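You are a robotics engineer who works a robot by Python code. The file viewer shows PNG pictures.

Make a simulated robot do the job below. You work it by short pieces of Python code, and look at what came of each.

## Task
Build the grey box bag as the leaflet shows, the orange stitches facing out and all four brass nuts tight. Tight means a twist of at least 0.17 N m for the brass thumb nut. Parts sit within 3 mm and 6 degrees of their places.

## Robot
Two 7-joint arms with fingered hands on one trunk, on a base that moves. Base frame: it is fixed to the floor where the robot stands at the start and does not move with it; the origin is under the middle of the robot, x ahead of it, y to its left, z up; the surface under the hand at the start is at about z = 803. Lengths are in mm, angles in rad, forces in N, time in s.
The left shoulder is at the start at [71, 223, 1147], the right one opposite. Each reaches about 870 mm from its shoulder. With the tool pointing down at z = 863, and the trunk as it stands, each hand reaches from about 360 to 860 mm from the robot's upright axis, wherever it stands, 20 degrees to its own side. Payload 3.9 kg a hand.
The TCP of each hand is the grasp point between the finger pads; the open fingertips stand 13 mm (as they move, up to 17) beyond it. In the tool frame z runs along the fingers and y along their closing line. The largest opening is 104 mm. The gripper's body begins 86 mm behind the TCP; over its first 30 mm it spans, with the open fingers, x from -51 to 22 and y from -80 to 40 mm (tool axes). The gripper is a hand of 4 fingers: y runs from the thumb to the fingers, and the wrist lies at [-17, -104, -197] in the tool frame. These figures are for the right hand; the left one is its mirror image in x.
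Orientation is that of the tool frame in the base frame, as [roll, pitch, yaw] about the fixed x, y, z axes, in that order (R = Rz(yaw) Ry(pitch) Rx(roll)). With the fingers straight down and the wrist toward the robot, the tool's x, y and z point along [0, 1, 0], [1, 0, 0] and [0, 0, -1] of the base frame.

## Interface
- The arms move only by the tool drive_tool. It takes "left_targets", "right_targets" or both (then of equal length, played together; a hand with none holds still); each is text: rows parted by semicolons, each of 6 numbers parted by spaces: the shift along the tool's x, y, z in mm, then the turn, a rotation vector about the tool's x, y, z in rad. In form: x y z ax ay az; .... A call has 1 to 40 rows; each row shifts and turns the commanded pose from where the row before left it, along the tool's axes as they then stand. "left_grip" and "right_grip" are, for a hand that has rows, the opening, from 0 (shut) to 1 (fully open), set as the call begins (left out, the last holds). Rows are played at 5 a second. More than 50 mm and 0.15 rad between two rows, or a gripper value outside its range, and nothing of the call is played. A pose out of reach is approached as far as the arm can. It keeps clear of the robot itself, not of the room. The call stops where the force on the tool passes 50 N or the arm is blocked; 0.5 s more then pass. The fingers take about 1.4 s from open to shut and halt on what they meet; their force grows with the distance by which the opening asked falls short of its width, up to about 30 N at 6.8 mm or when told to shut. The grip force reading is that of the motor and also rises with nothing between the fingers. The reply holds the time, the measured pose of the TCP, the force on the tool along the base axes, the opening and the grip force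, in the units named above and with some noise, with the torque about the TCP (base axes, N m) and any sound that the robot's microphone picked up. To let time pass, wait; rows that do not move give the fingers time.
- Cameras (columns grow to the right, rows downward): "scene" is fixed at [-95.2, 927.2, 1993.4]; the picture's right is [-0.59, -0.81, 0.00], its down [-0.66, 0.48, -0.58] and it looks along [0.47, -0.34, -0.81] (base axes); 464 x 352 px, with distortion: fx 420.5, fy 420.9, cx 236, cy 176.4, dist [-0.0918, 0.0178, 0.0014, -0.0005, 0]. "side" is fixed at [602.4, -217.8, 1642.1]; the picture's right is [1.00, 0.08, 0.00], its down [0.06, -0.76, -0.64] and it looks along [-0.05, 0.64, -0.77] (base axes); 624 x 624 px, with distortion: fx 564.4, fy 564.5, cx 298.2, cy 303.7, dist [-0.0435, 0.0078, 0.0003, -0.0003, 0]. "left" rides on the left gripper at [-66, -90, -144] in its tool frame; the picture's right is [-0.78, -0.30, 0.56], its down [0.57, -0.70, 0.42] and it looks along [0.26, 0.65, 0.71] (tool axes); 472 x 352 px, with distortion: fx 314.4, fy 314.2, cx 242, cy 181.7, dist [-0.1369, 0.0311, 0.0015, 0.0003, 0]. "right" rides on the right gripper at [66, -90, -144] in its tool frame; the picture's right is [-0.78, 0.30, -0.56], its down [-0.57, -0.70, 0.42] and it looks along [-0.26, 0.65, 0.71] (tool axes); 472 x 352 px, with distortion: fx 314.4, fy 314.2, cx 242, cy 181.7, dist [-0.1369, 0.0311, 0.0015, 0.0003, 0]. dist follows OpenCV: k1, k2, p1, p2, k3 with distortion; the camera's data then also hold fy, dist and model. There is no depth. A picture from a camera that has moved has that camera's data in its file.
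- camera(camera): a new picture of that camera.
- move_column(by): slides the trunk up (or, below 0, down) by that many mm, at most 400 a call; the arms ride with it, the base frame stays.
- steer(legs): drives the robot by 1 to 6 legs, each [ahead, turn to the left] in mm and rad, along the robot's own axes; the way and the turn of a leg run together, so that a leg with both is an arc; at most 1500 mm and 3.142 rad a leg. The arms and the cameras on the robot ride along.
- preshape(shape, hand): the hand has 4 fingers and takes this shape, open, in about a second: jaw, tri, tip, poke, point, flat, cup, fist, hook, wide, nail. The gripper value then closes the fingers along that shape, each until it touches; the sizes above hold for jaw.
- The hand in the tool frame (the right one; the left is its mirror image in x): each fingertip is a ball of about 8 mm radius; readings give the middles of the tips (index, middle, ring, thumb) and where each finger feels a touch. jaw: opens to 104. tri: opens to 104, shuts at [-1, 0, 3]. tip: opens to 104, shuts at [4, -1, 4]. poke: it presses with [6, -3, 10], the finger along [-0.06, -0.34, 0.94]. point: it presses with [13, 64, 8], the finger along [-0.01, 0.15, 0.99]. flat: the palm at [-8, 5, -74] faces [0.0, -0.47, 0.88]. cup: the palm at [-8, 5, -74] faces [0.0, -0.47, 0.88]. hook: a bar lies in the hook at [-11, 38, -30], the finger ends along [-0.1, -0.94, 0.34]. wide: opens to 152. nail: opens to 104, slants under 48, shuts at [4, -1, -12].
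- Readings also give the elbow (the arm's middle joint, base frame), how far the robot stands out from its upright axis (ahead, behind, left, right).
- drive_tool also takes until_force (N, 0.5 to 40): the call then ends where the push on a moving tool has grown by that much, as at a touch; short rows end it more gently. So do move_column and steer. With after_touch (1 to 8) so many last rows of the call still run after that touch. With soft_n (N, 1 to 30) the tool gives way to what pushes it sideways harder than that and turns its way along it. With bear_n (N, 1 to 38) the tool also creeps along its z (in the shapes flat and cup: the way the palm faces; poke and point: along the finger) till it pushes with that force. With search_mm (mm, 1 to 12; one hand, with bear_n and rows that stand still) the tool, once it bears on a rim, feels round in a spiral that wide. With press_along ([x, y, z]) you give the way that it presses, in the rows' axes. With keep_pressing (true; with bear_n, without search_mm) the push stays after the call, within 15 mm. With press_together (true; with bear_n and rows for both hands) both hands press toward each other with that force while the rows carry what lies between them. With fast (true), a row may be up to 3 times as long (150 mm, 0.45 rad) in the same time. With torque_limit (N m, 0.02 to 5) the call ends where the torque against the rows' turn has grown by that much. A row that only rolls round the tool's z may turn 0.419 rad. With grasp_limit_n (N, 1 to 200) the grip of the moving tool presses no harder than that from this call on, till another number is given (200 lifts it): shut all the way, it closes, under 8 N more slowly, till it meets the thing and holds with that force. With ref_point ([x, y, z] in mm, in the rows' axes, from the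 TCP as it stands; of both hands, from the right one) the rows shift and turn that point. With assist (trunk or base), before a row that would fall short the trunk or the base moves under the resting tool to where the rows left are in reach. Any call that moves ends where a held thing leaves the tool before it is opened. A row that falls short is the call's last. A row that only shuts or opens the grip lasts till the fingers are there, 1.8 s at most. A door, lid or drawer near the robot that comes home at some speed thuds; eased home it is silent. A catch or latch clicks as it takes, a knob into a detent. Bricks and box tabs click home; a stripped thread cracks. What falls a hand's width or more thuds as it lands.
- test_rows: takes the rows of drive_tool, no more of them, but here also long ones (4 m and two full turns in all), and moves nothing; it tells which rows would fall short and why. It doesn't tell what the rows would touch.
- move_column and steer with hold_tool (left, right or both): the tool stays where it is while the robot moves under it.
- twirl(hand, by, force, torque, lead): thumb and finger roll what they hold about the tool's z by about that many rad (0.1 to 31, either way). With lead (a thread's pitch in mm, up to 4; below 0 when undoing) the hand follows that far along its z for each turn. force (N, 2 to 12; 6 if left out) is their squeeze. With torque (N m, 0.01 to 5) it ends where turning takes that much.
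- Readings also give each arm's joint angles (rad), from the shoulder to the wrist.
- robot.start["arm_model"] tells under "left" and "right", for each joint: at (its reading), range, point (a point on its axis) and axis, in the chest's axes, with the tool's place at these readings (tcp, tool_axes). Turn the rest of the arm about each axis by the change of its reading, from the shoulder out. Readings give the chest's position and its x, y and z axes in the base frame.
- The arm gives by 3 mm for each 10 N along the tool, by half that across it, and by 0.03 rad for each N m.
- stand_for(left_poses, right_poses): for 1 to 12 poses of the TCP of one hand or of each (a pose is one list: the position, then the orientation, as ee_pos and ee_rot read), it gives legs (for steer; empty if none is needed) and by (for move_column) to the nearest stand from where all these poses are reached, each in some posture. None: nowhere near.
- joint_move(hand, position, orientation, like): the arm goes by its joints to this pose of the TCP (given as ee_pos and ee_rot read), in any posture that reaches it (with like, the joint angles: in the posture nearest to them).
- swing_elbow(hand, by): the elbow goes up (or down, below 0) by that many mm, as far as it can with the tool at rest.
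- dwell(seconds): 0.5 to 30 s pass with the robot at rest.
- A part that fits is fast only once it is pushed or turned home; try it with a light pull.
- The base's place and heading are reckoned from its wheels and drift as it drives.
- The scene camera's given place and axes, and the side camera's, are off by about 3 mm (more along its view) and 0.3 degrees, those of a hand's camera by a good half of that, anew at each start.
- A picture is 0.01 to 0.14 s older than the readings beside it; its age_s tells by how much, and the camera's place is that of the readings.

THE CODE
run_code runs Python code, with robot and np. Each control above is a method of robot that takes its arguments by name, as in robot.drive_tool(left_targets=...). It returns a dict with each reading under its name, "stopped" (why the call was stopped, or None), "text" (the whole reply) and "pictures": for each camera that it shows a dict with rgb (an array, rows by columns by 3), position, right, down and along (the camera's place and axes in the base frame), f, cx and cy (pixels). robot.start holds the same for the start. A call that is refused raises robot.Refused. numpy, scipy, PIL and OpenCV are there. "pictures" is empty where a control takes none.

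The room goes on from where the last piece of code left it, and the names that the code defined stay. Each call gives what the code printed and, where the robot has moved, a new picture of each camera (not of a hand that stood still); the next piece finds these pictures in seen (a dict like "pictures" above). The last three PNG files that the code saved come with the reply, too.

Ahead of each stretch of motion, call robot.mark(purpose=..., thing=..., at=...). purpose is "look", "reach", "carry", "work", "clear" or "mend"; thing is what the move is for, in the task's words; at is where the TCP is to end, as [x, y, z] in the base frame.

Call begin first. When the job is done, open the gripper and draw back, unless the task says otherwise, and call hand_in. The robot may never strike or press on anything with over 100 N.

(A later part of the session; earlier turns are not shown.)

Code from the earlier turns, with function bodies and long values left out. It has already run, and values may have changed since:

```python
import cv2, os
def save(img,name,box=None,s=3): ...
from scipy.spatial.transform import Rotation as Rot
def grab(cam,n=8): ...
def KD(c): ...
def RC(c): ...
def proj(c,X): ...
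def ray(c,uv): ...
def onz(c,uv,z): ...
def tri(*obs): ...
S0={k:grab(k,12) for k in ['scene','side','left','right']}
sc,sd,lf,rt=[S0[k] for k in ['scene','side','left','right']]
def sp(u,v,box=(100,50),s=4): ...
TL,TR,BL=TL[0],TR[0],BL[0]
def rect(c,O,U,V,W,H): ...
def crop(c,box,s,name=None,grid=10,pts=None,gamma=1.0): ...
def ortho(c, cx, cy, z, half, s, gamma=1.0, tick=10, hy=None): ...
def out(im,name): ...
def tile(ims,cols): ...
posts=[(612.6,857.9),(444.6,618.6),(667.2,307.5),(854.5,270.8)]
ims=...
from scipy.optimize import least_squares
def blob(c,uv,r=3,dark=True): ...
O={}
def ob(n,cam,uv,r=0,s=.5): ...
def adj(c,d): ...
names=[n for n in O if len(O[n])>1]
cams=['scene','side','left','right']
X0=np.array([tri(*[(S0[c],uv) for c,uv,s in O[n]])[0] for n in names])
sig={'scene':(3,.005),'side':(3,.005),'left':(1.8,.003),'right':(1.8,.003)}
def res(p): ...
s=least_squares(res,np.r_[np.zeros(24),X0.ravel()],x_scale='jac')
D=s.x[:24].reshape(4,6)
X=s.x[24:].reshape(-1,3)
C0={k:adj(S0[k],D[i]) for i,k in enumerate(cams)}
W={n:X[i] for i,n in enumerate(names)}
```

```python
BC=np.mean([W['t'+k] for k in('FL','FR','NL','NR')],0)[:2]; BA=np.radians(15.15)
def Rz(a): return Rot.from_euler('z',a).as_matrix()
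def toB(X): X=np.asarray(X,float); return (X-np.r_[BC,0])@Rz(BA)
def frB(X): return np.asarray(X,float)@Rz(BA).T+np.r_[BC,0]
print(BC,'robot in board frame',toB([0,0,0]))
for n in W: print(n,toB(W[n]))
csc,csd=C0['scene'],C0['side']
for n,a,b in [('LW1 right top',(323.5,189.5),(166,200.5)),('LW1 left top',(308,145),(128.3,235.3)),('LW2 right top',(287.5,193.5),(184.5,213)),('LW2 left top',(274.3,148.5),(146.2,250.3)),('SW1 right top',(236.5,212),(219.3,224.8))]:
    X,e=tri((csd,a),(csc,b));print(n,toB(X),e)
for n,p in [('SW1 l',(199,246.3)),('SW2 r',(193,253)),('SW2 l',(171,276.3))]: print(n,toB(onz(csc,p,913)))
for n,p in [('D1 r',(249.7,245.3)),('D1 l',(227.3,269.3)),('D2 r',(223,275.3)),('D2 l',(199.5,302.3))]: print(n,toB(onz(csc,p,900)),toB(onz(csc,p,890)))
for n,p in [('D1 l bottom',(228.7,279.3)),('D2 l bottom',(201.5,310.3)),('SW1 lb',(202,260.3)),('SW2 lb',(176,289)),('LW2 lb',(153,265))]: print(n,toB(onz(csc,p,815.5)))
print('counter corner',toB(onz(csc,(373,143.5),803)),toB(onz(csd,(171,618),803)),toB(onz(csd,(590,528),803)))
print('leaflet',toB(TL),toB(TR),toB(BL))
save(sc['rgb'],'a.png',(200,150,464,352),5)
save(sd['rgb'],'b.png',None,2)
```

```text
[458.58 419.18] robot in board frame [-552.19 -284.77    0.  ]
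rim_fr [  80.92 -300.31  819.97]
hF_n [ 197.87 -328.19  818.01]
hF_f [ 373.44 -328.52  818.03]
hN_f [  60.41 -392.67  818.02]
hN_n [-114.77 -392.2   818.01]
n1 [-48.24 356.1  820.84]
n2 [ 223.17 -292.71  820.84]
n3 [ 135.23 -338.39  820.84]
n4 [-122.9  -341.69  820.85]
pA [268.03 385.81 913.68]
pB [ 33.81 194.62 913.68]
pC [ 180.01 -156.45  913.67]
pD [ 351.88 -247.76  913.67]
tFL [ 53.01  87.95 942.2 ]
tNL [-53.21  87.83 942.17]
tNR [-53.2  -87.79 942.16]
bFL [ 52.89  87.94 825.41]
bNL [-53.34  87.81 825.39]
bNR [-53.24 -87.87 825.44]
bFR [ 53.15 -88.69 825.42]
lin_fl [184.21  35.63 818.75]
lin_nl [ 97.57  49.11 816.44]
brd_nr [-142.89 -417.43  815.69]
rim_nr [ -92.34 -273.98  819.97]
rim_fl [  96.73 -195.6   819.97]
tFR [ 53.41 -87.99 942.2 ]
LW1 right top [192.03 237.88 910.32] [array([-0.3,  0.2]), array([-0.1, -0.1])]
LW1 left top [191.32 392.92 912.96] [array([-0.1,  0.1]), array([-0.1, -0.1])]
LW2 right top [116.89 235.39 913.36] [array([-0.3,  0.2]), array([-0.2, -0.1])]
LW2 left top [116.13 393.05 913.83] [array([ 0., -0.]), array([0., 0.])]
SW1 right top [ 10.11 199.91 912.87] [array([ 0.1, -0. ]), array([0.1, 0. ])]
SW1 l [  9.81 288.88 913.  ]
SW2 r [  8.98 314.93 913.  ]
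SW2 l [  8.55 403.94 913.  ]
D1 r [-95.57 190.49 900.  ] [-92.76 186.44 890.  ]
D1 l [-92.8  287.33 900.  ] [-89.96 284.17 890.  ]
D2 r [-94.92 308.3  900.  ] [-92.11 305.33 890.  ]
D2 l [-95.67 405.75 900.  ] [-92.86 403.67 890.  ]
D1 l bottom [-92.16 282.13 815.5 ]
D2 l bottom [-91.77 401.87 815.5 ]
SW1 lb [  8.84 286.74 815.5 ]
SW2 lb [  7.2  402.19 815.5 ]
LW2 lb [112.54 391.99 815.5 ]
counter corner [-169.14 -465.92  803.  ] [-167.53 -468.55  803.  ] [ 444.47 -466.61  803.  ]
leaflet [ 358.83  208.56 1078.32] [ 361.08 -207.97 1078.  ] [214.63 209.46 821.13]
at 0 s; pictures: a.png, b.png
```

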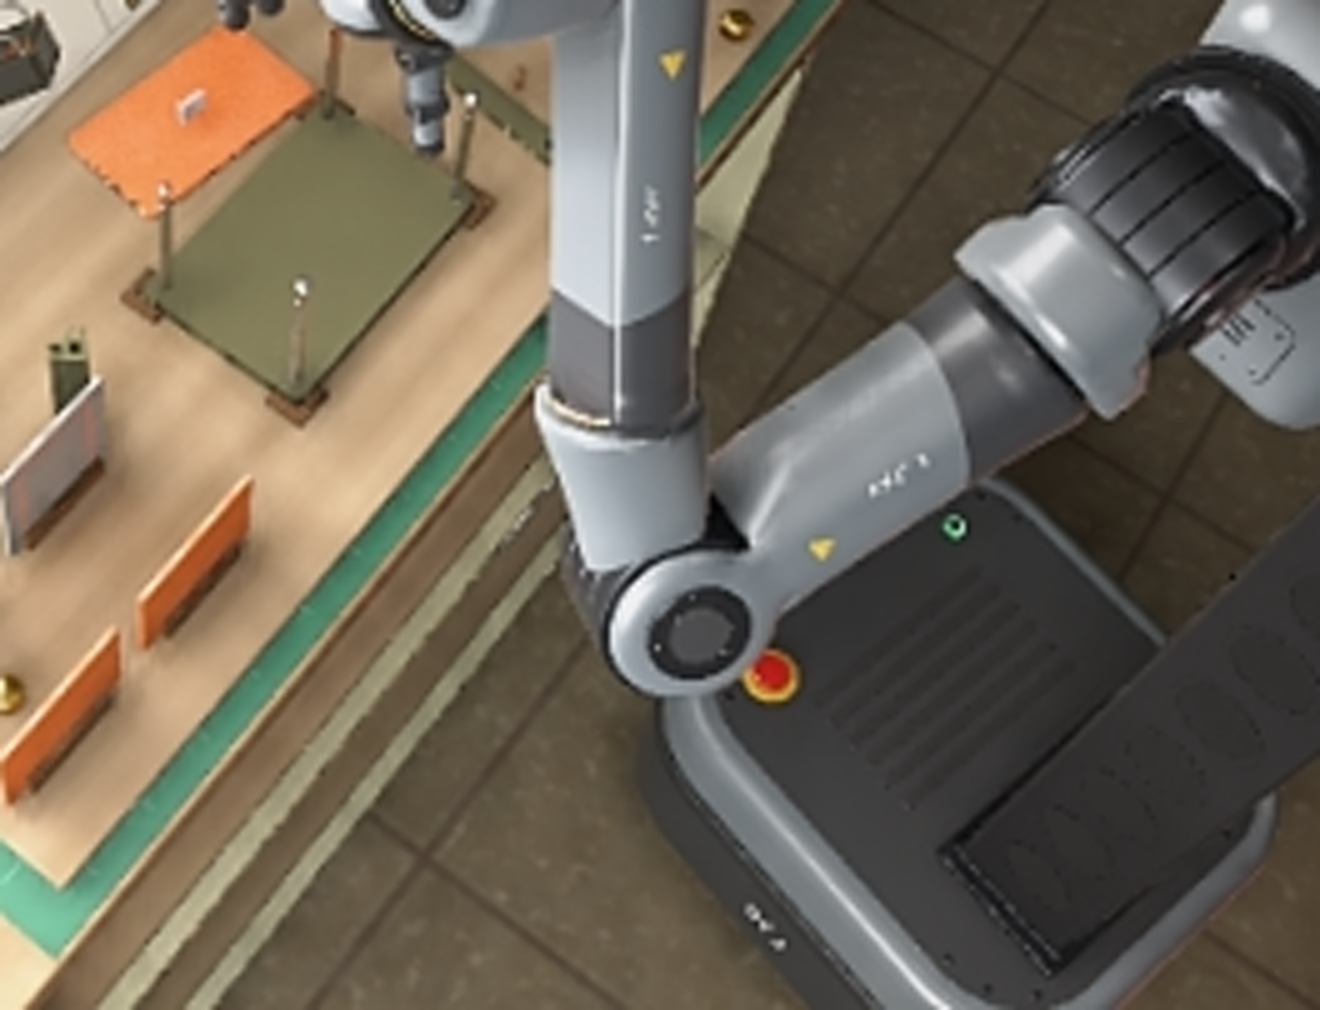

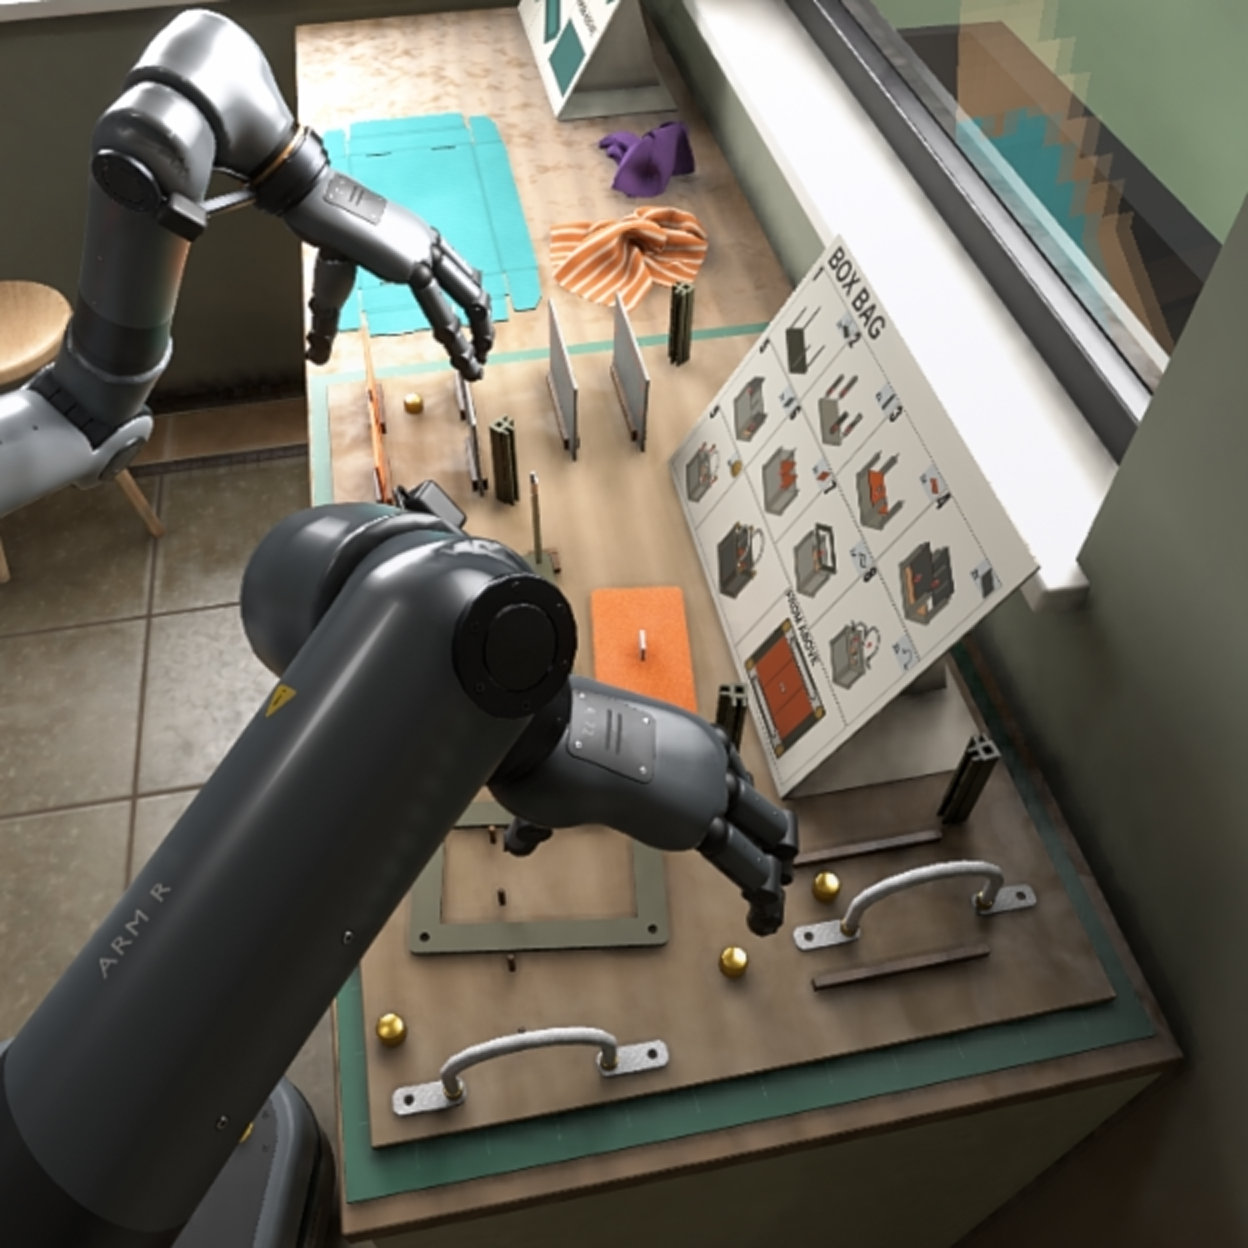

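```python
for z in (200,250,300,350):
    print(z,[onz(csc,p,z)[:2].round() for p in [(331,290),(397,245),(457,312),(345,307),(370,330),(410,255),(425,268),(350,279),(380,257)]])
AM=robot.start['arm_model']
def fk(h,q,full=False):
    m=AM[h]; R=np.eye(3); t=np.zeros(3); pts=[];axs=[]
    for i in range(7):
        p=np.array(m['point'][i]);a=np.array(m['axis'][i]);a=a/np.linalg.norm(a)
        pts.append(R@p+t);axs.append(R@a)
        th=q[i]-m['at'][i];K=np.array([[0,-a[2],a[1]],[a[2],0,-a[0]],[-a[1],a[0],0]]);Ri=np.eye(3)+np.sin(th)*K+(1-np.cos(th))*K@K
        t=R@(p-Ri@p)+t; R=R@Ri
    P=R@np.array(m['tcp'])+t; Q=R@np.array(m['tool_axes']).T
    return (P,Q,np.array(pts),np.array(axs)) if full else (P,Q)
def ik(h,P,Q,q0,it=60,qpref=None):
    lo,hi=np.array(AM[h]['range']).T; q=np.clip(np.array(q0,float),lo+.03,hi-.03); mid=(lo+hi)/2; rg=(hi-lo)/2
    for k in range(it):
        p,r,pts,axs=fk(h,q,True); e=np.r_[(P-p)/300,Rot.from_matrix(Q@r.T).as_rotvec()]
        J=np.r_[np.cross(axs,p-pts).T/300,axs.T]
        Ji=J.T@np.linalg.inv(J@J.T+1e-3*np.eye(6))
        g=-((q-mid)/rg)**5*.3 if k<it-8 else np.zeros(7)
        dq=Ji@e+(np.eye(7)-Ji@J)@g
        n=np.abs(dq).max()
        if n>.3: dq*=.3/n
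        q=np.clip(q+dq,lo+.03,hi-.03)
    p,r,pts,axs=fk(h,q,True)
    return q,np.linalg.norm(P-p),np.linalg.norm(Rot.from_matrix(Q@r.T).as_rotvec()),pts
def TR_(psi,tilt=0,pitch=0):
    # tool down, y axis at yaw psi (deg); tilt: about tool y; pitch: about tool x
    R0=np.array([[0,1,0],[1,0,0],[0,0,-1.]]).T
    return Rz(np.radians(psi))@R0@Rot.from_euler('y',tilt,degrees=True).as_matrix()@Rot.from_euler('x',pitch,degrees=True).as_matrix()
for h in('left','right'):
    p,r,pts,axs=fk(h,AM[h]['at'],True);print(h,np.linalg.norm(np.diff(pts,axis=0),axis=1),np.linalg.norm(pts[3]-pts[1]),np.linalg.norm(pts[5]-pts[3]))
# template fit of post yaw
def post_mask(X,Y,c=6.7,b=3.2,L=15.3,gi=2.8,go=5.4):
    m=((abs(X)<c)&(abs(Y)<c)&~((abs(X)<b)&(abs(Y)<b)))
    m|=(X>0)&(X<L)&(abs(Y)>gi)&(abs(Y)<go)&(X>b); m|=(Y>0)&(Y<L)&(abs(X)>gi)&(abs(X)<go)&(Y>b)
    return m
def post_outline(c=6.7,b=3.2,L=15.3,gi=2.8,go=5.4):
    return [np.array([(-c,-c),(c,-c),(c,-go),(L,-go),(L,-gi),(c,-gi),(c,gi),(L,gi),(L,go),(c,go),(c,c),(go,c),(go,L),(gi,L),(gi,c),(-gi,c),(-gi,L),(-go,L),(-go,c),(-c,c)]),np.array([(-b,-b),(b,-b),(b,b),(-b,b)])]
def draw_post(im,cx,cy,half,s,P,bis):
    for o in post_outline():
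        q=o@Rz(np.radians(bis-45))[:2,:2].T+P[:2]
        pp=np.c_[(cy+half-q[:,1])*s,(cx+half-q[:,0])*s]
        cv2.polylines(im,[np.round(pp*8).astype(np.int32)],True,(255,0,255),1,cv2.LINE_AA,3)
    return im
ims=[]
for cs_ in ([csd]*4,[csc,csc,C0['left'],C0['right']]):
  for c,n,b in zip(cs_,['pA','pB','pC','pD'],[195,15,226,155]):
    P=W[n]; ims.append(draw_post(ortho(c,P[0],P[1],P[2],22,9,gamma=.7),P[0],P[1],22,9,P,b))
out(tile(ims,4),'a.png')
```

```text
200 [array([193., 194.]), array([ 169., -213.]), array([-216., -187.]), array([100., 197.]), array([-36., 180.]), array([  96., -225.]), array([   9., -232.]), array([180.,  89.]), array([ 174., -101.])]
250 [array([185., 215.]), array([ 161., -182.]), array([-212., -156.]), array([ 95., 218.]), array([-38., 201.]), array([  91., -193.]), array([   6., -200.]), array([173., 113.]), array([167., -72.])]
300 [array([177., 235.]), array([ 154., -150.]), array([-209., -125.]), array([ 89., 238.]), array([-39., 222.]), array([  85., -161.]), array([   3., -167.]), array([165., 136.]), array([159., -44.])]
350 [array([169., 255.]), array([ 147., -118.]), array([-206.,  -94.]), array([ 84., 258.]), array([-41., 242.]), array([  80., -129.]), array([   0., -135.]), array([157., 159.]), array([152., -15.])]
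left [ 69.52  86.72 204.62 113.08 239.82  54.98] 290.6924491623406 352.6794011563477
right [ 69.55  86.69 204.6  113.14 239.73  54.98] 290.64916996268886 342.53666956984324
at 0 s; pictures: a.png
```

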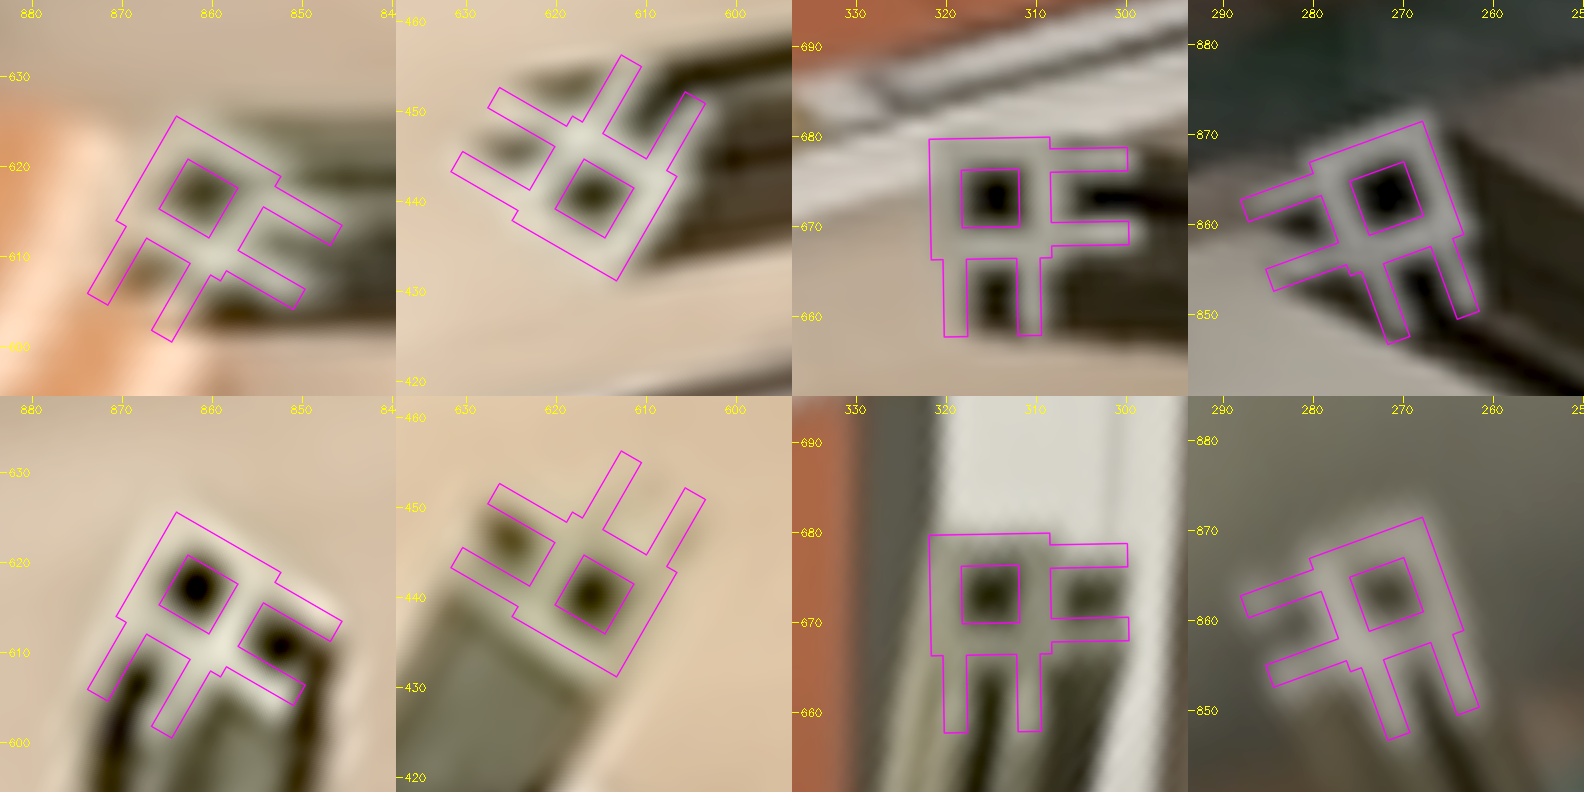

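```python
print([toB(onz(csc,p,0))[:2].round() for p in [(266,314),(245,340),(338,220),(300,272)]])
rng=np.random.default_rng(0)
def seeds(h):
    s=[np.array(AM[h]['at'])]
    lo,hi=np.array(AM[h]['range']).T
    return s+[lo+(hi-lo)*rng.random(7) for i in range(7)]
def margin(h,q):
    lo,hi=np.array(AM[h]['range']).T; return np.minimum(q-lo,hi-q).min()
def best(h,P,Q,st,n=None):
    R=Rz(np.radians(st[2])); Pc=R.T@(np.array(P,float)-[st[0],st[1],st[3]]); Qc=R.T@Q; o=[]
    for q0 in seeds(h):
        q,ep,er,pts=ik(h,Pc,Qc,q0,50)
        if ep<1 and er<.01: o.append((margin(h,q),q,pts[3]))
    return max(o,key=lambda a:a[0]) if o else None
import time;t0=time.time()
st=(-450,0,0,1200)
T=[('left','A',(268,386,905),[(45,0),(-45,0),(45,25),(45,-25)]),('left','FL',(53,88,930),[(90,0),(0,0),(-90,0)]),('left','B',(34,195,905),[(45,0)]),('left','NL',(-53,88,930),[(0,0),(-90,0)]),
('right','C',(180,-156,905),[(75,0),(-15,0),(165,0),(-105,0)]),('right','D',(352,-248,905),[(5,0),(5,20),(5,-20),(-85,40),(-85,-40),(95,40),(95,-40)]),('right','FR',(53,-88,930),[(0,0),(90,0),(-90,0)]),('right','NR',(-53,-88,930),[(0,0),(90,0),(-90,0)]),
('left','LWfar',(53,0,915),[(180,0),(180,30),(180,-30),(180,50),(180,-50)]),('left','LW2',(116,315,905),[(0,0),(0,30),(0,-30),(0,50),(0,-50),(180,0),(180,40),(180,-40)]),
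('left','SW1',(10,244,905),[(0,0)]),('left','SWL',(0,88,915),[(-90,0)]),('left','SWR',(0,-88,915),[(90,0),(90,30),(90,-30),(-90,0)]),('left','SW2',(9,359,905),[(0,0),(180,0)]),('left','D1',(-92,235,885),[(0,0)])]
for h,n,P,al in T:
    for a in al:
        b=best(h,P,TR_(*a),st); print(h,n,a,None if b is None else (round(b[0],2),b[1],b[2].round()))
print(time.time()-t0)
```

```text
[array([-126.,   61.]), array([-124.,  219.]), array([-124., -597.]), array([-132., -217.])]
left A (45, 0) (np.float64(0.9), array([ 1.34,  1.04, -1.54,  0.97, -1.96,  1.  , -1.93]), array([318., 398.,  16.]))
left A (-45, 0) (np.float64(0.72), array([ 1.04,  0.88, -0.76,  0.76,  1.72, -1.12, -0.91]), array([316., 388., -54.]))
left A (45, 25) (np.float64(0.61), array([ 1.29,  0.72, -1.56,  0.89,  0.95, -1.39,  1.26]), array([355., 328., -31.]))
left A (45, -25) (np.float64(0.92), array([ 0.48,  0.67, -0.24,  1.41,  0.36, -1.09,  1.23]), array([ 231.,  383., -186.]))
left FL (90, 0) None
left FL (0, 0) (np.float64(0.45), array([ 1.64,  1.11, -1.71,  2.06, -2.17,  1.06, -1.61]), array([310., 394.,  89.]))
left FL (-90, 0) (np.float64(0.87), array([ 1.11,  1.14, -1.3 ,  1.64, -1.06,  0.93,  2.03]), array([283., 434., -15.]))
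left B (45, 0) (np.float64(0.46), array([ 1.65,  1.15, -1.84,  2.05, -2.1 ,  1.39, -0.99]), array([302., 403.,  89.]))
left NL (0, 0) (np.float64(0.1), array([-0.19, -0.03, -0.72,  2.41, -0.5 , -1.7 ,  0.4 ]), array([  37.,  195., -287.]))
left NL (-90, 0) (np.float64(0.44), array([ 1.3 ,  1.4 , -1.63,  2.07, -1.04,  0.67,  2.11]), array([242., 464.,  45.]))
right C (75, 0) (np.float64(1.07), array([ 1.17,  0.99, -1.39,  1.13, -0.89,  0.94,  1.89]), array([ 313., -400.,  -27.]))
right C (-15, 0) (np.float64(0.78), array([ 1.54,  1.01, -1.7 ,  1.58, -2.08,  0.98, -1.73]), array([ 328., -380.,   57.]))
right C (165, 0) None
right C (-105, 0) (np.float64(0.3), array([ 1.6 ,  0.46, -1.86,  0.78, -1.52,  1.71, -0.74]), array([ 380., -235.,   26.]))
right D (5, 0) (np.float64(0.81), array([ 1.17,  0.65, -1.11,  0.84,  1.11, -0.82,  0.41]), array([ 352., -319.,  -59.]))
right D (5, 20) (np.float64(0.51), array([ 1.2 ,  0.58, -0.91,  0.54,  1.56, -0.82,  0.02]), array([ 360., -300.,  -54.]))
right D (5, -20) (np.float64(0.78), array([ 1.09,  0.48, -0.9 ,  0.82,  0.53, -1.01,  0.44]), array([ 352., -283.,  -94.]))
right D (-85, 40) (np.float64(0.72), array([ 1.5 ,  0.57, -1.85,  0.75, -2.13,  1.02, -0.55]), array([ 375., -274.,    6.]))
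right D (-85, -40) None
right D (95, 40) None
right D (95, -40) (np.float64(0.43), array([ 1.13,  0.51, -0.39,  0.47,  1.55, -1.11, -2.12]), array([ 358., -294.,  -66.]))
right FR (0, 0) (np.float64(0.45), array([ 1.61,  1.12, -1.68,  2.06, -2.18,  1.07, -1.62]), array([ 309., -398.,   82.]))
right FR (90, 0) (np.float64(0.89), array([ 0.91,  1.06, -1.01,  1.62, -1.26,  1.08,  2.1 ]), array([ 275., -431.,  -61.]))
right FR (-90, 0) (np.float64(0.39), array([ 1.83,  0.6 , -1.94,  1.49, -1.44,  1.62, -0.45]), array([ 367., -252.,  103.]))
right NR (0, 0) (np.float64(0.11), array([-0.19, -0.03, -0.72,  2.41, -0.5 , -1.7 ,  0.4 ]), array([  36., -193., -287.]))
right NR (90, 0) (np.float64(0.03), array([-1.12,  2.52,  1.  ,  2.23,  2.39, -0.44, -0.89]), array([ 234., -404.,  142.]))
right NR (-90, 0) (np.float64(0.43), array([ 1.91,  0.65, -1.96,  1.86, -1.39,  1.58, -0.16]), array([ 358., -261.,  126.]))
left LWfar (180, 0) (np.float64(0.27), array([ 1.48,  0.41, -1.65,  0.89, -0.94,  1.73,  0.7 ]), array([380., 227.,  -8.]))
left LWfar (180, 30) (np.float64(0.34), array([ 1.09,  0.62, -0.97,  1.44,  2.03, -1.67, -2.31]), array([346., 318., -81.]))
left LWfar (180, -30) None
left LWfar (180, 50) (np.float64(0.56), array([ 1.21,  0.75, -1.54,  1.16, -0.54,  1.45,  0.03]), array([345., 342., -49.]))
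left LWfar (180, -50) None
left LW2 (0, 0) (np.float64(0.49), array([ 0.15,  0.83, -0.22,  2.03,  0.56, -1.29,  0.54]), array([ 139.,  429., -194.]))
left LW2 (0, 30) (np.float64(0.48), array([ 1.41,  1.34, -1.64,  1.88, -2.38,  1.17, -2.16]), array([260., 450.,  57.]))
left LW2 (0, -30) (np.float64(0.63), array([ 0.12,  0.5 ,  0.19,  1.89,  0.93, -1.34,  0.26]), array([ 134.,  364., -246.]))
left LW2 (0, 50) (np.float64(0.46), array([ 1.71,  1.02, -2.06,  1.8 , -2.4 ,  1.38, -2.02]), array([325., 373.,  91.]))
left LW2 (0, -50) (np.float64(0.86), array([ 0.92,  1.57, -1.65,  1.66,  0.42,  0.49,  1.98]), array([175., 497.,  19.]))
left LW2 (180, 0) (np.float64(0.11), array([ 1.65,  0.02,  2.45,  0.72, -2.22, -1.81,  2.81]), array([374., 157.,   2.]))
left LW2 (180, 40) None
left LW2 (180, -40) (np.float64(0.06), array([ 1.5 ,  0.59, -1.91,  1.03,  1.89, -1.94, -2.27]), array([374., 279.,   6.]))
left SW1 (0, 0) (np.float64(0.28), array([ 0.5 ,  1.61, -0.72,  2.23, -2.23,  0.93, -2.1 ]), array([144., 505.,  17.]))
left SWL (-90, 0) (np.float64(0.57), array([ 1.59,  1.25, -2.  ,  1.9 , -0.68,  0.57,  1.82]), array([280., 430.,  76.]))
left SWR (90, 0) (np.float64(0.32), array([ 1.89,  0.06, -1.92,  1.09, -1.2 ,  1.68, -0.34]), array([353., 100.,  71.]))
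left SWR (90, 30) (np.float64(0.06), array([ 1.78, -0.09, -1.82,  0.89,  2.21, -1.95,  2.6 ]), array([342.,  71.,  27.]))
left SWR (90, -30) (np.float64(0.39), array([ 2.  , -0.01, -1.93,  1.34, -1.47,  1.6 ,  0.22]), array([335.,  75.,  91.]))
left SWR (-90, 0) (np.float64(0.53), array([ 0.8 ,  0.54, -0.93,  1.98,  1.17, -1.22, -0.25]), array([ 303.,  321., -158.]))
left SW2 (0, 0) (np.float64(0.48), array([-0.24,  1.93, -0.18,  2.03, -1.87,  0.48, -2.44]), array([ 96., 497.,  91.]))
left SW2 (180, 0) (np.float64(0.24), array([ 1.27,  1.33, -1.49,  1.7 ,  2.  , -1.76, -2.55]), array([257., 455.,  35.]))
left D1 (0, 0) None
13.170856714248657
at 0 s; pictures: none, as the robot has not moved
```

```python
def bfk(h,q):
    m=AM[h];N=len(q);R=np.tile(np.eye(3),(N,1,1));t=np.zeros((N,3));pts=[];axs=[]
    for i in range(7):
        p=np.array(m['point'][i]);a=np.array(m['axis'][i]);a=a/np.linalg.norm(a)
        pts.append(R@p+t);axs.append(R@a)
        th=(q[:,i]-m['at'][i])[:,None,None];K=np.array([[0,-a[2],a[1]],[a[2],0,-a[0]],[-a[1],a[0],0]]);Ri=np.eye(3)+np.sin(th)*K+(1-np.cos(th))*(K@K)
        t=np.einsum('nij,nj->ni',R,p-Ri@p)+t;R=R@Ri
    return R@np.array(m['tcp'])+t,R@np.array(m['tool_axes']).T,np.stack(pts,1),np.stack(axs,1)
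def bik(h,P,Q,q0,fam='N',it=60):
    lo,hi=np.array(AM[h]['range']).T;mid=(lo+hi)/2;rg=(hi-lo)/2;l2,h2=lo+.02,hi-.02
    if fam=='N':h2[5]=-.1
    if fam=='P':l2[5]=.1
    q=np.clip(np.tile(q0,(len(P),1)) if np.ndim(q0)==1 else q0,l2,h2)
    for k in range(it):
        p,r,pts,axs=bfk(h,q);e=np.c_[(P-p)/300,Rot.from_matrix(Q@r.transpose(0,2,1)).as_rotvec()]
        J=np.concatenate([np.cross(axs,p[:,None]-pts)/300,axs],2).transpose(0,2,1)
        Ji=J.transpose(0,2,1)@np.linalg.inv(J@J.transpose(0,2,1)+1e-3*np.eye(6))
        g=-((q-mid)/rg)**5*.3*(k<it-12)
        dq=np.einsum('nij,nj->ni',Ji,e)+np.einsum('nij,nj->ni',np.eye(7)-Ji@J,g)
        dq*=np.minimum(1,.3/np.abs(dq).max(1).clip(1e-9))[:,None];q=np.clip(q+dq,l2,h2)
    p,r,pts,axs=bfk(h,q);ok=(np.linalg.norm(P-p,axis=1)<1.5)&(np.linalg.norm(Rot.from_matrix(Q@r.transpose(0,2,1)).as_rotvec(),axis=1)<.01)
    return q,np.where(ok,np.minimum(q-lo,hi-q).min(1),-1),pts
QN=np.array([.8,.8,-.9,1.6,1.,-1.1,0]);QP=np.array([1.6,.9,-1.7,1.5,-1.9,1.2,-1.4])
def evalp(h,poses,st,zs,fam='N'):
    R=Rz(np.radians(st[2]));P=[];Q=[]
    for p,a in poses:
        for z in zs:P.append(R.T@(np.array(p,float)-[st[0],st[1],z]));Q.append(R.T@TR_(*a))
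    q,m,pts=bik(h,np.array(P),np.array(Q),QN if fam=='N' else QP,fam)
    return m.reshape(len(poses),len(zs)),q.reshape(len(poses),len(zs),7),pts.reshape(len(poses),len(zs),7,3)
LP={'A45':((268,386,905),(45,0)),'A-45':((268,386,905),(-45,0)),'A-45t':((268,386,905),(-45,25)),'A-45t-':((268,386,905),(-45,-25)),'FL0':((53,88,915),(0,0)),'FL0h':((53,88,1045),(0,0)),'FL90':((53,88,915),(90,0)),'B45':((34,195,905),(45,0)),'NL0':((-53,88,915),(0,0)),'NL0h':((-53,88,1045),(0,0)),
'LW1':((191,315,905),(0,0)),'LW2':((116,315,905),(0,0)),'LWn':((-53,0,915),(0,0)),'LWnh':((-53,0,1030),(0,0)),'LWf':((53,0,915),(180,0)),'LWfh':((53,0,1030),(180,0)),'LWf30':((53,0,915),(180,30)),
'SW1':((10,244,905),(0,0)),'SW2':((9,359,905),(0,0)),'SW2r':((9,359,905),(180,0)),'SWL':((0,88,915),(-90,0)),'SWR90':((0,-88,915),(90,0)),'SWR-90':((0,-88,915),(-90,0)),'D1':((-92,235,885),(0,0)),'D2':((-92,353,885),(0,0)),'Dp':((0,-28,905),(-90,0)),'n1':((-48,356,825),(0,0))}
RP={'C76':((180,-156,905),(76,0)),'C-14':((180,-156,905),(-14,0)),'D5':((352,-248,905),(5,0)),'FR0':((53,-88,915),(0,0)),'FR-90':((53,-88,915),(-90,0)),'NR0':((-53,-88,915),(0,0)),'NR-90':((-53,-88,915),(-90,0)),'NR-90h':((-53,-88,1045),(-90,0)),'NR90':((-53,-88,915),(90,0)),'lin':((130,-35,830),(-9,0)),'linp':((0,0,840),(0,0)),
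'rim81':((0,-287,822),(81,0)),'rimp':((0,0,930),(0,0)),'hN':((-27,-392,880),(90,0)),'hF':((286,-328,880),(90,0)),'hFt':((286,-328,880),(90,-25)),'hpn':((-53,0,990),(0,0)),'hpf':((53,0,990),(0,0)),'n2':((223,-293,825),(0,0)),'n4':((-123,-342,825),(0,0))}
zs=[1100,1200,1300,1400]
sts=[(-450,0,0),(-490,0,0),(-490,-70,0),(-490,60,0)]
for h,PP in(('left',LP),('right',RP)):
    rs=[evalp(h,list(PP.values()),st,zs)[0] for st in sts]
    if h=='right': rs+=[evalp(h,list(PP.values()),sts[1],zs,'P')[0]]
    for i,n in enumerate(PP):print(h[0],n.ljust(7),' | '.join(' '.join('%4.2f'%x if x>=0 else '  - ' for x in r[i]) for r in rs))
```

```text
l A45     0.61 0.70 0.87 0.44 | 0.64 0.77 0.57   -  | 0.73 0.75 0.32   -  | 0.58 0.69 0.66   - 
l A-45    0.71 0.72   -    -  |   -    -    -    -  |   -    -    -    -  | 0.62   -    -    - 
l A-45t   1.04 1.12 1.15 0.72 | 1.06 1.10 0.84   -  | 0.99 0.86   -    -  | 1.07 1.22 0.98   - 
l A-45t-    -    -    -    -  |   -    -    -    -  |   -    -    -    -  |   -    -    -    - 
l FL0     0.12 0.25 0.47 0.76 | 0.26 0.37 0.59 0.88 | 0.21 0.32 0.52 0.81 | 0.34 0.46 0.64 0.78
l FL0h    0.15 0.10 0.20 0.40 | 0.29 0.25 0.33 0.52 | 0.24 0.20 0.27 0.45 | 0.37 0.33 0.41 0.59
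l FL90    0.08   -    -  0.16 | 0.16   -  0.02 0.19 | 0.19   -  0.08 0.24 | 0.16   -    -  0.18
l B45     0.06 0.15 0.33 0.58 | 0.20 0.24 0.32 0.59 | 0.18 0.31 0.42 0.67 | 0.26 0.13 0.31 0.54
l NL0       -  0.05 0.24 0.52 |   -  0.08 0.32 0.60 |   -    -  0.23 0.53 |   -  0.17 0.42 0.70
l NL0h      -    -    -  0.18 |   -    -    -  0.24 |   -    -    -  0.16 | 0.03   -  0.09 0.35
l LW1     0.65 0.74 0.92 1.15 | 0.83 0.92 1.11 1.04 | 0.93 1.01 1.20 0.94 | 0.78 0.88 1.07 0.99
l LW2     0.36 0.45 0.64 0.92 | 0.50 0.60 0.78 1.07 | 0.60 0.68 0.86 1.14 | 0.46 0.56 0.75 1.04
l LWn       -  0.15 0.43 0.68 | 0.05 0.22 0.48 0.75 |   -  0.11 0.34 0.63 | 0.19 0.26 0.43 0.61
l LWnh      -    -  0.10 0.40 | 0.07 0.04 0.18 0.44 |   -    -  0.07 0.31 | 0.21 0.18 0.30 0.39
l LWf     0.16 0.26 0.32 0.29 | 0.08 0.17 0.21   -  | 0.10 0.19 0.26   -  | 0.02 0.10   -    - 
l LWfh    0.02 0.14 0.24 0.31 |   -  0.06 0.16 0.21 |   -  0.08 0.18 0.25 |   -    -  0.10   - 
l LWf30   0.27 0.34 0.39 0.28 | 0.20 0.27 0.32   -  | 0.16 0.23 0.28   -  | 0.22 0.29 0.33   - 
l SW1       -  0.07 0.29 0.59 | 0.08 0.19 0.40 0.69 | 0.15 0.24 0.43 0.72 | 0.06 0.19 0.40 0.70
l SW2     0.10 0.19 0.38 0.66 | 0.22 0.29 0.48 0.76 | 0.35 0.42 0.59 0.85 | 0.12 0.22 0.42 0.71
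l SW2r    0.10 0.23 0.34 0.31 | 0.07 0.20 0.29 0.20 | 0.04 0.16 0.16   -  | 0.11 0.22 0.32 0.33
l SWL     0.27 0.32 0.47 0.71 | 0.43 0.48 0.62 0.87 | 0.45 0.49 0.63 0.88 | 0.46 0.51 0.66 0.91
l SWR90   0.02   -    -  0.04 | 0.09   -    -  0.04 | 0.06   -    -  0.10 | 0.12 0.05   -    - 
l SWR-90  0.46 0.52 0.68 0.83 | 0.61 0.67 0.83 0.77 | 0.50 0.56 0.71 0.94 | 0.74 0.81 0.75 0.61
l D1        -    -  0.13 0.47 |   -    -  0.20 0.53 |   -    -  0.25 0.57 |   -    -  0.22 0.54
l D2        -    -  0.28 0.57 |   -  0.05 0.32 0.62 | 0.06 0.17 0.45 0.72 |   -    -  0.24 0.56
l Dp      0.36 0.43 0.59 0.85 | 0.51 0.58 0.74 0.90 | 0.45 0.51 0.67 0.93 | 0.61 0.68 0.85 0.75
l n1        -  0.24 0.50 0.85 | 0.11 0.30 0.56 0.92 | 0.23 0.43 0.67 0.99 | 0.03 0.22 0.51 0.87
r C76     0.72 0.82 0.91 0.89 | 0.68 0.77 0.85   -  | 0.73 0.83 0.87   -  | 0.63 0.72 0.79   -  |   -    -    -    - 
r C-14    0.56 0.64 0.76 0.86 | 0.64 0.69 0.83 0.80 | 0.60 0.62 0.77 0.68 | 0.69 0.76 0.89 0.90 | 0.95 0.85 0.73 0.68
r D5      0.91 0.77   -    -  |   -    -    -    -  |   -    -    -    -  |   -    -    -    -  |   -    -    -    - 
r FR0     0.12 0.25 0.47 0.76 | 0.26 0.38 0.59 0.88 | 0.36 0.48 0.63 0.76 | 0.21 0.32 0.53 0.81 | 0.57 0.61 0.47 0.29
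r FR-90   0.08   -    -  0.16 | 0.16   -  0.02 0.19 | 0.16   -    -  0.19 | 0.18   -  0.07 0.23 | 0.30 0.38 0.45 0.52
r NR0       -  0.05 0.24 0.52 |   -  0.08 0.32 0.60 |   -  0.19 0.45 0.72 |   -  0.02 0.24 0.53 | 0.20 0.24 0.30 0.11
r NR-90     -    -    -  0.14 |   -    -    -  0.14 | 0.02   -    -  0.07 |   -    -  0.04 0.19 | 0.34 0.42 0.47 0.52
r NR-90h  0.09 0.02   -    -  | 0.15 0.03   -    -  | 0.14 0.04   -    -  | 0.17 0.02   -  0.02 | 0.17 0.30 0.40 0.46
r NR90    0.08 0.14 0.29 0.54 | 0.23 0.28 0.43 0.67 | 0.26 0.32 0.47 0.72 | 0.24 0.29 0.43 0.67 |   -    -    -    - 
r lin     0.51 0.58 0.74 0.60 | 0.56 0.65 0.71 0.54 | 0.53 0.63 0.57 0.35 | 0.61 0.70 0.82 0.66 | 0.85 0.72 0.62 0.58
r linp    0.19 0.42 0.70 0.68 | 0.30 0.48 0.73 0.66 | 0.43 0.44 0.61 0.52 | 0.20 0.42 0.69 0.78 | 0.56 0.56 0.40 0.29
r rim81   0.44 0.56 0.78 1.04 | 0.58 0.70 0.93 0.97 | 0.47 0.60 0.83 1.09 | 0.68 0.78 0.84 0.86 |   -    -    -    - 
r rimp    0.08 0.21 0.45 0.72 | 0.20 0.31 0.50 0.75 | 0.36 0.42 0.46 0.60 | 0.10 0.22 0.44 0.72 | 0.54 0.57 0.55 0.39
r hN      0.50 0.63 0.72 0.77 | 0.49 0.60 0.68 0.72 | 0.58 0.65 0.79 0.85 | 0.41 0.51 0.58 0.62 |   -    -    -    - 
r hF        -    -    -    -  |   -    -    -    -  |   -    -    -    -  |   -    -    -    -  |   -    -    -    - 
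r hFt     0.66 0.65   -    -  |   -    -    -    -  | 0.61   -    -    -  |   -    -    -    -  |   -    -    -    - 
r hpn       -    -  0.27 0.48 | 0.04 0.07 0.28 0.55 | 0.22 0.24 0.24 0.50 |   -    -  0.19 0.43 | 0.41 0.38 0.45 0.45
r hpf     0.24 0.27 0.44 0.61 | 0.38 0.41 0.52 0.67 | 0.54 0.54 0.49 0.64 | 0.28 0.31 0.46 0.69 | 0.74 0.72 0.71 0.54
r n2      0.83 1.01 1.10 0.67 | 0.97 1.12 0.94   -  | 0.91 1.06 0.91   -  | 1.02 1.18 0.85   -  | 0.24 0.22   -    - 
r n4        -  0.05 0.40 0.64 |   -  0.14 0.44 0.76 |   -  0.05 0.36 0.73 |   -  0.19 0.53 0.74 | 0.10 0.19 0.19 0.11
at 0 s; pictures: none, as the robot has not moved
```

```python
def grab(cam,n=8):
    L=[robot.camera(camera=cam)['pictures'][cam] for i in range(n)]
    d=dict(L[-1]); f=np.mean([l['rgb'].astype(np.float32) for l in L],0)
    d['rgb']=np.clip(f+.5,0,255).astype(np.uint8); d['rgbf']=f; d['cam']=cam
    d['position']=np.mean([l['position'] for l in L],0)
    M=np.mean([RC(l) for l in L],0);u,_,vt=np.linalg.svd(M);M=u@vt
    d['right'],d['down'],d['along']=M
    d['sd']=np.std([l['position'] for l in L],0)
    return d
h1=np.radians(80); a0=h1+BA
r0=30.; p0=toB([0,0,0])[:2]; th0=-BA
p1=p0+r0*np.array([np.sin(h1)-np.sin(th0),-np.cos(h1)+np.cos(th0)])
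A=np.array([[np.cos(h1),np.sin(h1)],[np.sin(h1),1-np.cos(h1)]]); L1,r2=np.linalg.solve(A,np.array([-448,0])-p1)
legs=[[r0*a0,a0],[L1,0],[r2*h1,-h1]];print(legs)
endR=frB([-448+604,48,1137])
robot.mark(purpose='reach',thing='corner posts of the box bag',at=endR.round().tolist())
r=robot.steer(legs=[[float(a),float(b)] for a,b in legs]);print(r['text'])
print(toB(np.r_[r['robot x, y, heading'][:2],0]),np.degrees(r['robot x, y, heading'][2]-BA))
```

```text
[[np.float64(49.82042349817814), np.float64(1.6606807832726045)], [np.float64(244.26319136103763), 0], [np.float64(34.58169242319368), np.float64(-1.3962634015954636)]]
time: 11.4
left_ee_pos: [-314.9, 796.0, 1115.5]
left_ee_rot: [-3.141, 0.0, 2.843]
left_contact_force: [0.2, 0.3, 0.7]
left_moment: [0.0, 0.03, 0.0]
left_width: 103.9
left_grasp_force: 0.0
left_shape: jaw
left_fingertips: [[-12.0, 59.2, 2.6], [11.2, 59.8, 4.3], [35.5, 60.0, -1.0], [-0.3, -59.9, 1.2]]
left_joint angles: [0.072, 1.009, 0.803, 2.274, 1.278, -1.974, 0.293]
left_elbow: [-421.6, 522.8, 1013.1]
right_ee_pos: [136.7, 872.2, 1138.7]
right_ee_rot: [3.141, 0.0, 2.845]
right_contact_force: [0.7, -0.5, 0.2]
right_moment: [-0.02, 0.01, -0.04]
right_width: 103.7
right_grasp_force: 0.1
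right_shape: jaw
right_fingertips: [[12.4, 59.4, 2.9], [-10.5, 59.9, 4.2], [-35.0, 60.2, 0.4], [0.1, -60.1, 1.1]]
right_joint angles: [1.801, 0.684, -1.161, 1.312, -1.861, 1.504, -2.135]
right_elbow: [372.9, 541.5, 1267.8]
trunk travel left (down, up): [-600.0, 340.0]
robot x, y, heading: [3.0, 280.5, 1.271]
stands out: [681.0, 240.0, 551.0, 342.0]
chest position: [6.6, 280.3, 1147.6]
chest axes: [[0.2939, 0.9558, -0.0001], [-0.9558, 0.2939, -0.0002], [-0.0001, 0.0002, 1.0]]
stops so far: 1
stopped in leg 3: the robot was blocked (the scanner: something stands in the base's way); the commanded pose is now the measured one
[-475.99  -14.8     0.  ] 57.672935761127626
at 11 s; pictures: scene, right, left, side
```

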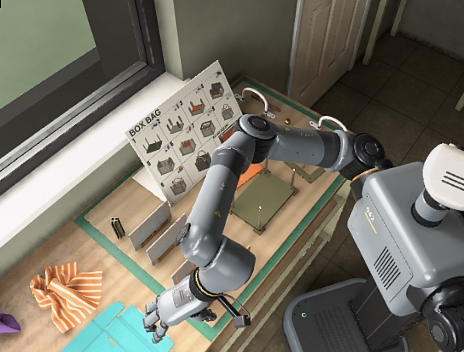

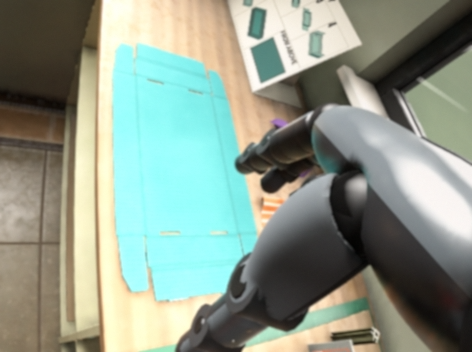

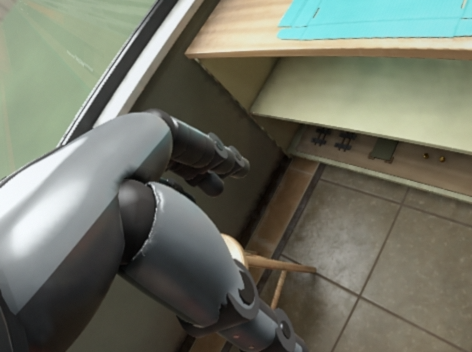

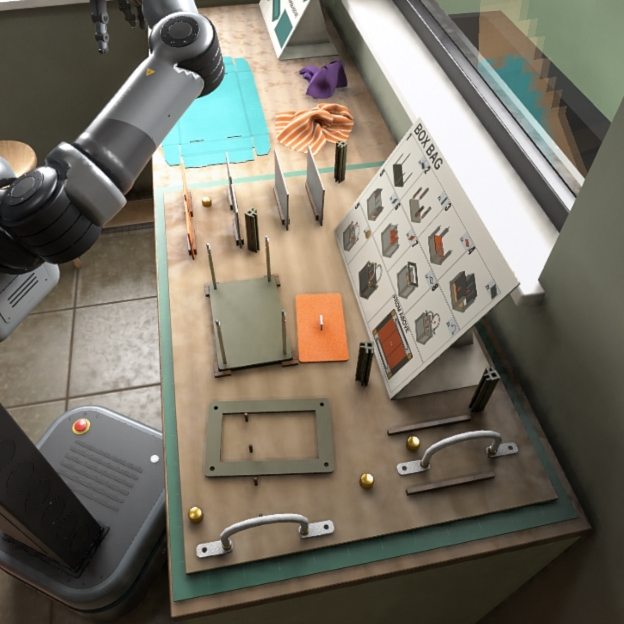

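```python
S1={k:grab(k,16) for k in ['scene','side']}
robot.mark(purpose='reach',thing='corner posts of the box bag',at=frB([-448+604,14,1137]).round().tolist())
r=robot.steer(legs=[[-35,0],[0,float(-np.radians(57.67-25))],[48,float(-np.radians(25))]]);print(r['text'])
print(toB(np.r_[r['robot x, y, heading'][:2],0]),np.degrees(r['robot x, y, heading'][2]-BA))
crop(S1['side'],(190,225,390,400),7,'a.png')
crop(S1['side'],(185,385,385,500),7,'b.png')
crop(S1['side'],(165,135,355,270),7,'c.png')
```

```text
time: 15.5
left_ee_pos: [310.5, 808.8, 1115.2]
left_ee_rot: [-3.139, 0.001, 1.821]
left_contact_force: [0.6, -0.4, -0.1]
left_moment: [0.0, 0.0, 0.03]
left_width: 103.9
left_grasp_force: 0.1
left_shape: jaw
left_fingertips: [[-12.0, 59.2, 2.6], [11.2, 59.8, 4.3], [35.5, 60.0, -1.0], [-0.3, -59.9, 1.2]]
left_joint angles: [0.072, 1.009, 0.801, 2.274, 1.278, -1.972, 0.293]
left_elbow: [19.8, 758.5, 1014.3]
right_ee_pos: [610.0, 464.5, 1136.7]
right_ee_rot: [-3.139, 0.0, 1.823]
right_contact_force: [-0.7, 0.2, -0.3]
right_moment: [0.01, 0.01, 0.0]
right_width: 103.7
right_grasp_force: 0.0
right_shape: jaw
right_fingertips: [[12.4, 59.4, 2.9], [-10.5, 59.9, 4.2], [-35.0, 60.2, 0.4], [0.1, -60.1, 1.1]]
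right_joint angles: [1.801, 0.684, -1.162, 1.314, -1.861, 1.504, -2.133]
right_elbow: [452.8, 92.0, 1267.6]
trunk travel left (down, up): [-600.0, 340.0]
robot x, y, heading: [36.7, 264.4, 0.254]
stands out: [682.0, 243.0, 550.0, 343.0]
chest position: [37.4, 266.6, 1148.6]
chest axes: [[0.9686, 0.2485, -0.0006], [-0.2485, 0.9686, 0.0004], [0.0007, -0.0002, 1.0]]
stops so far: 1
[-447.67  -39.15    0.  ] -0.5968720036770889
at 15 s; pictures: scene, right, left, side, a.png, b.png, c.png
```

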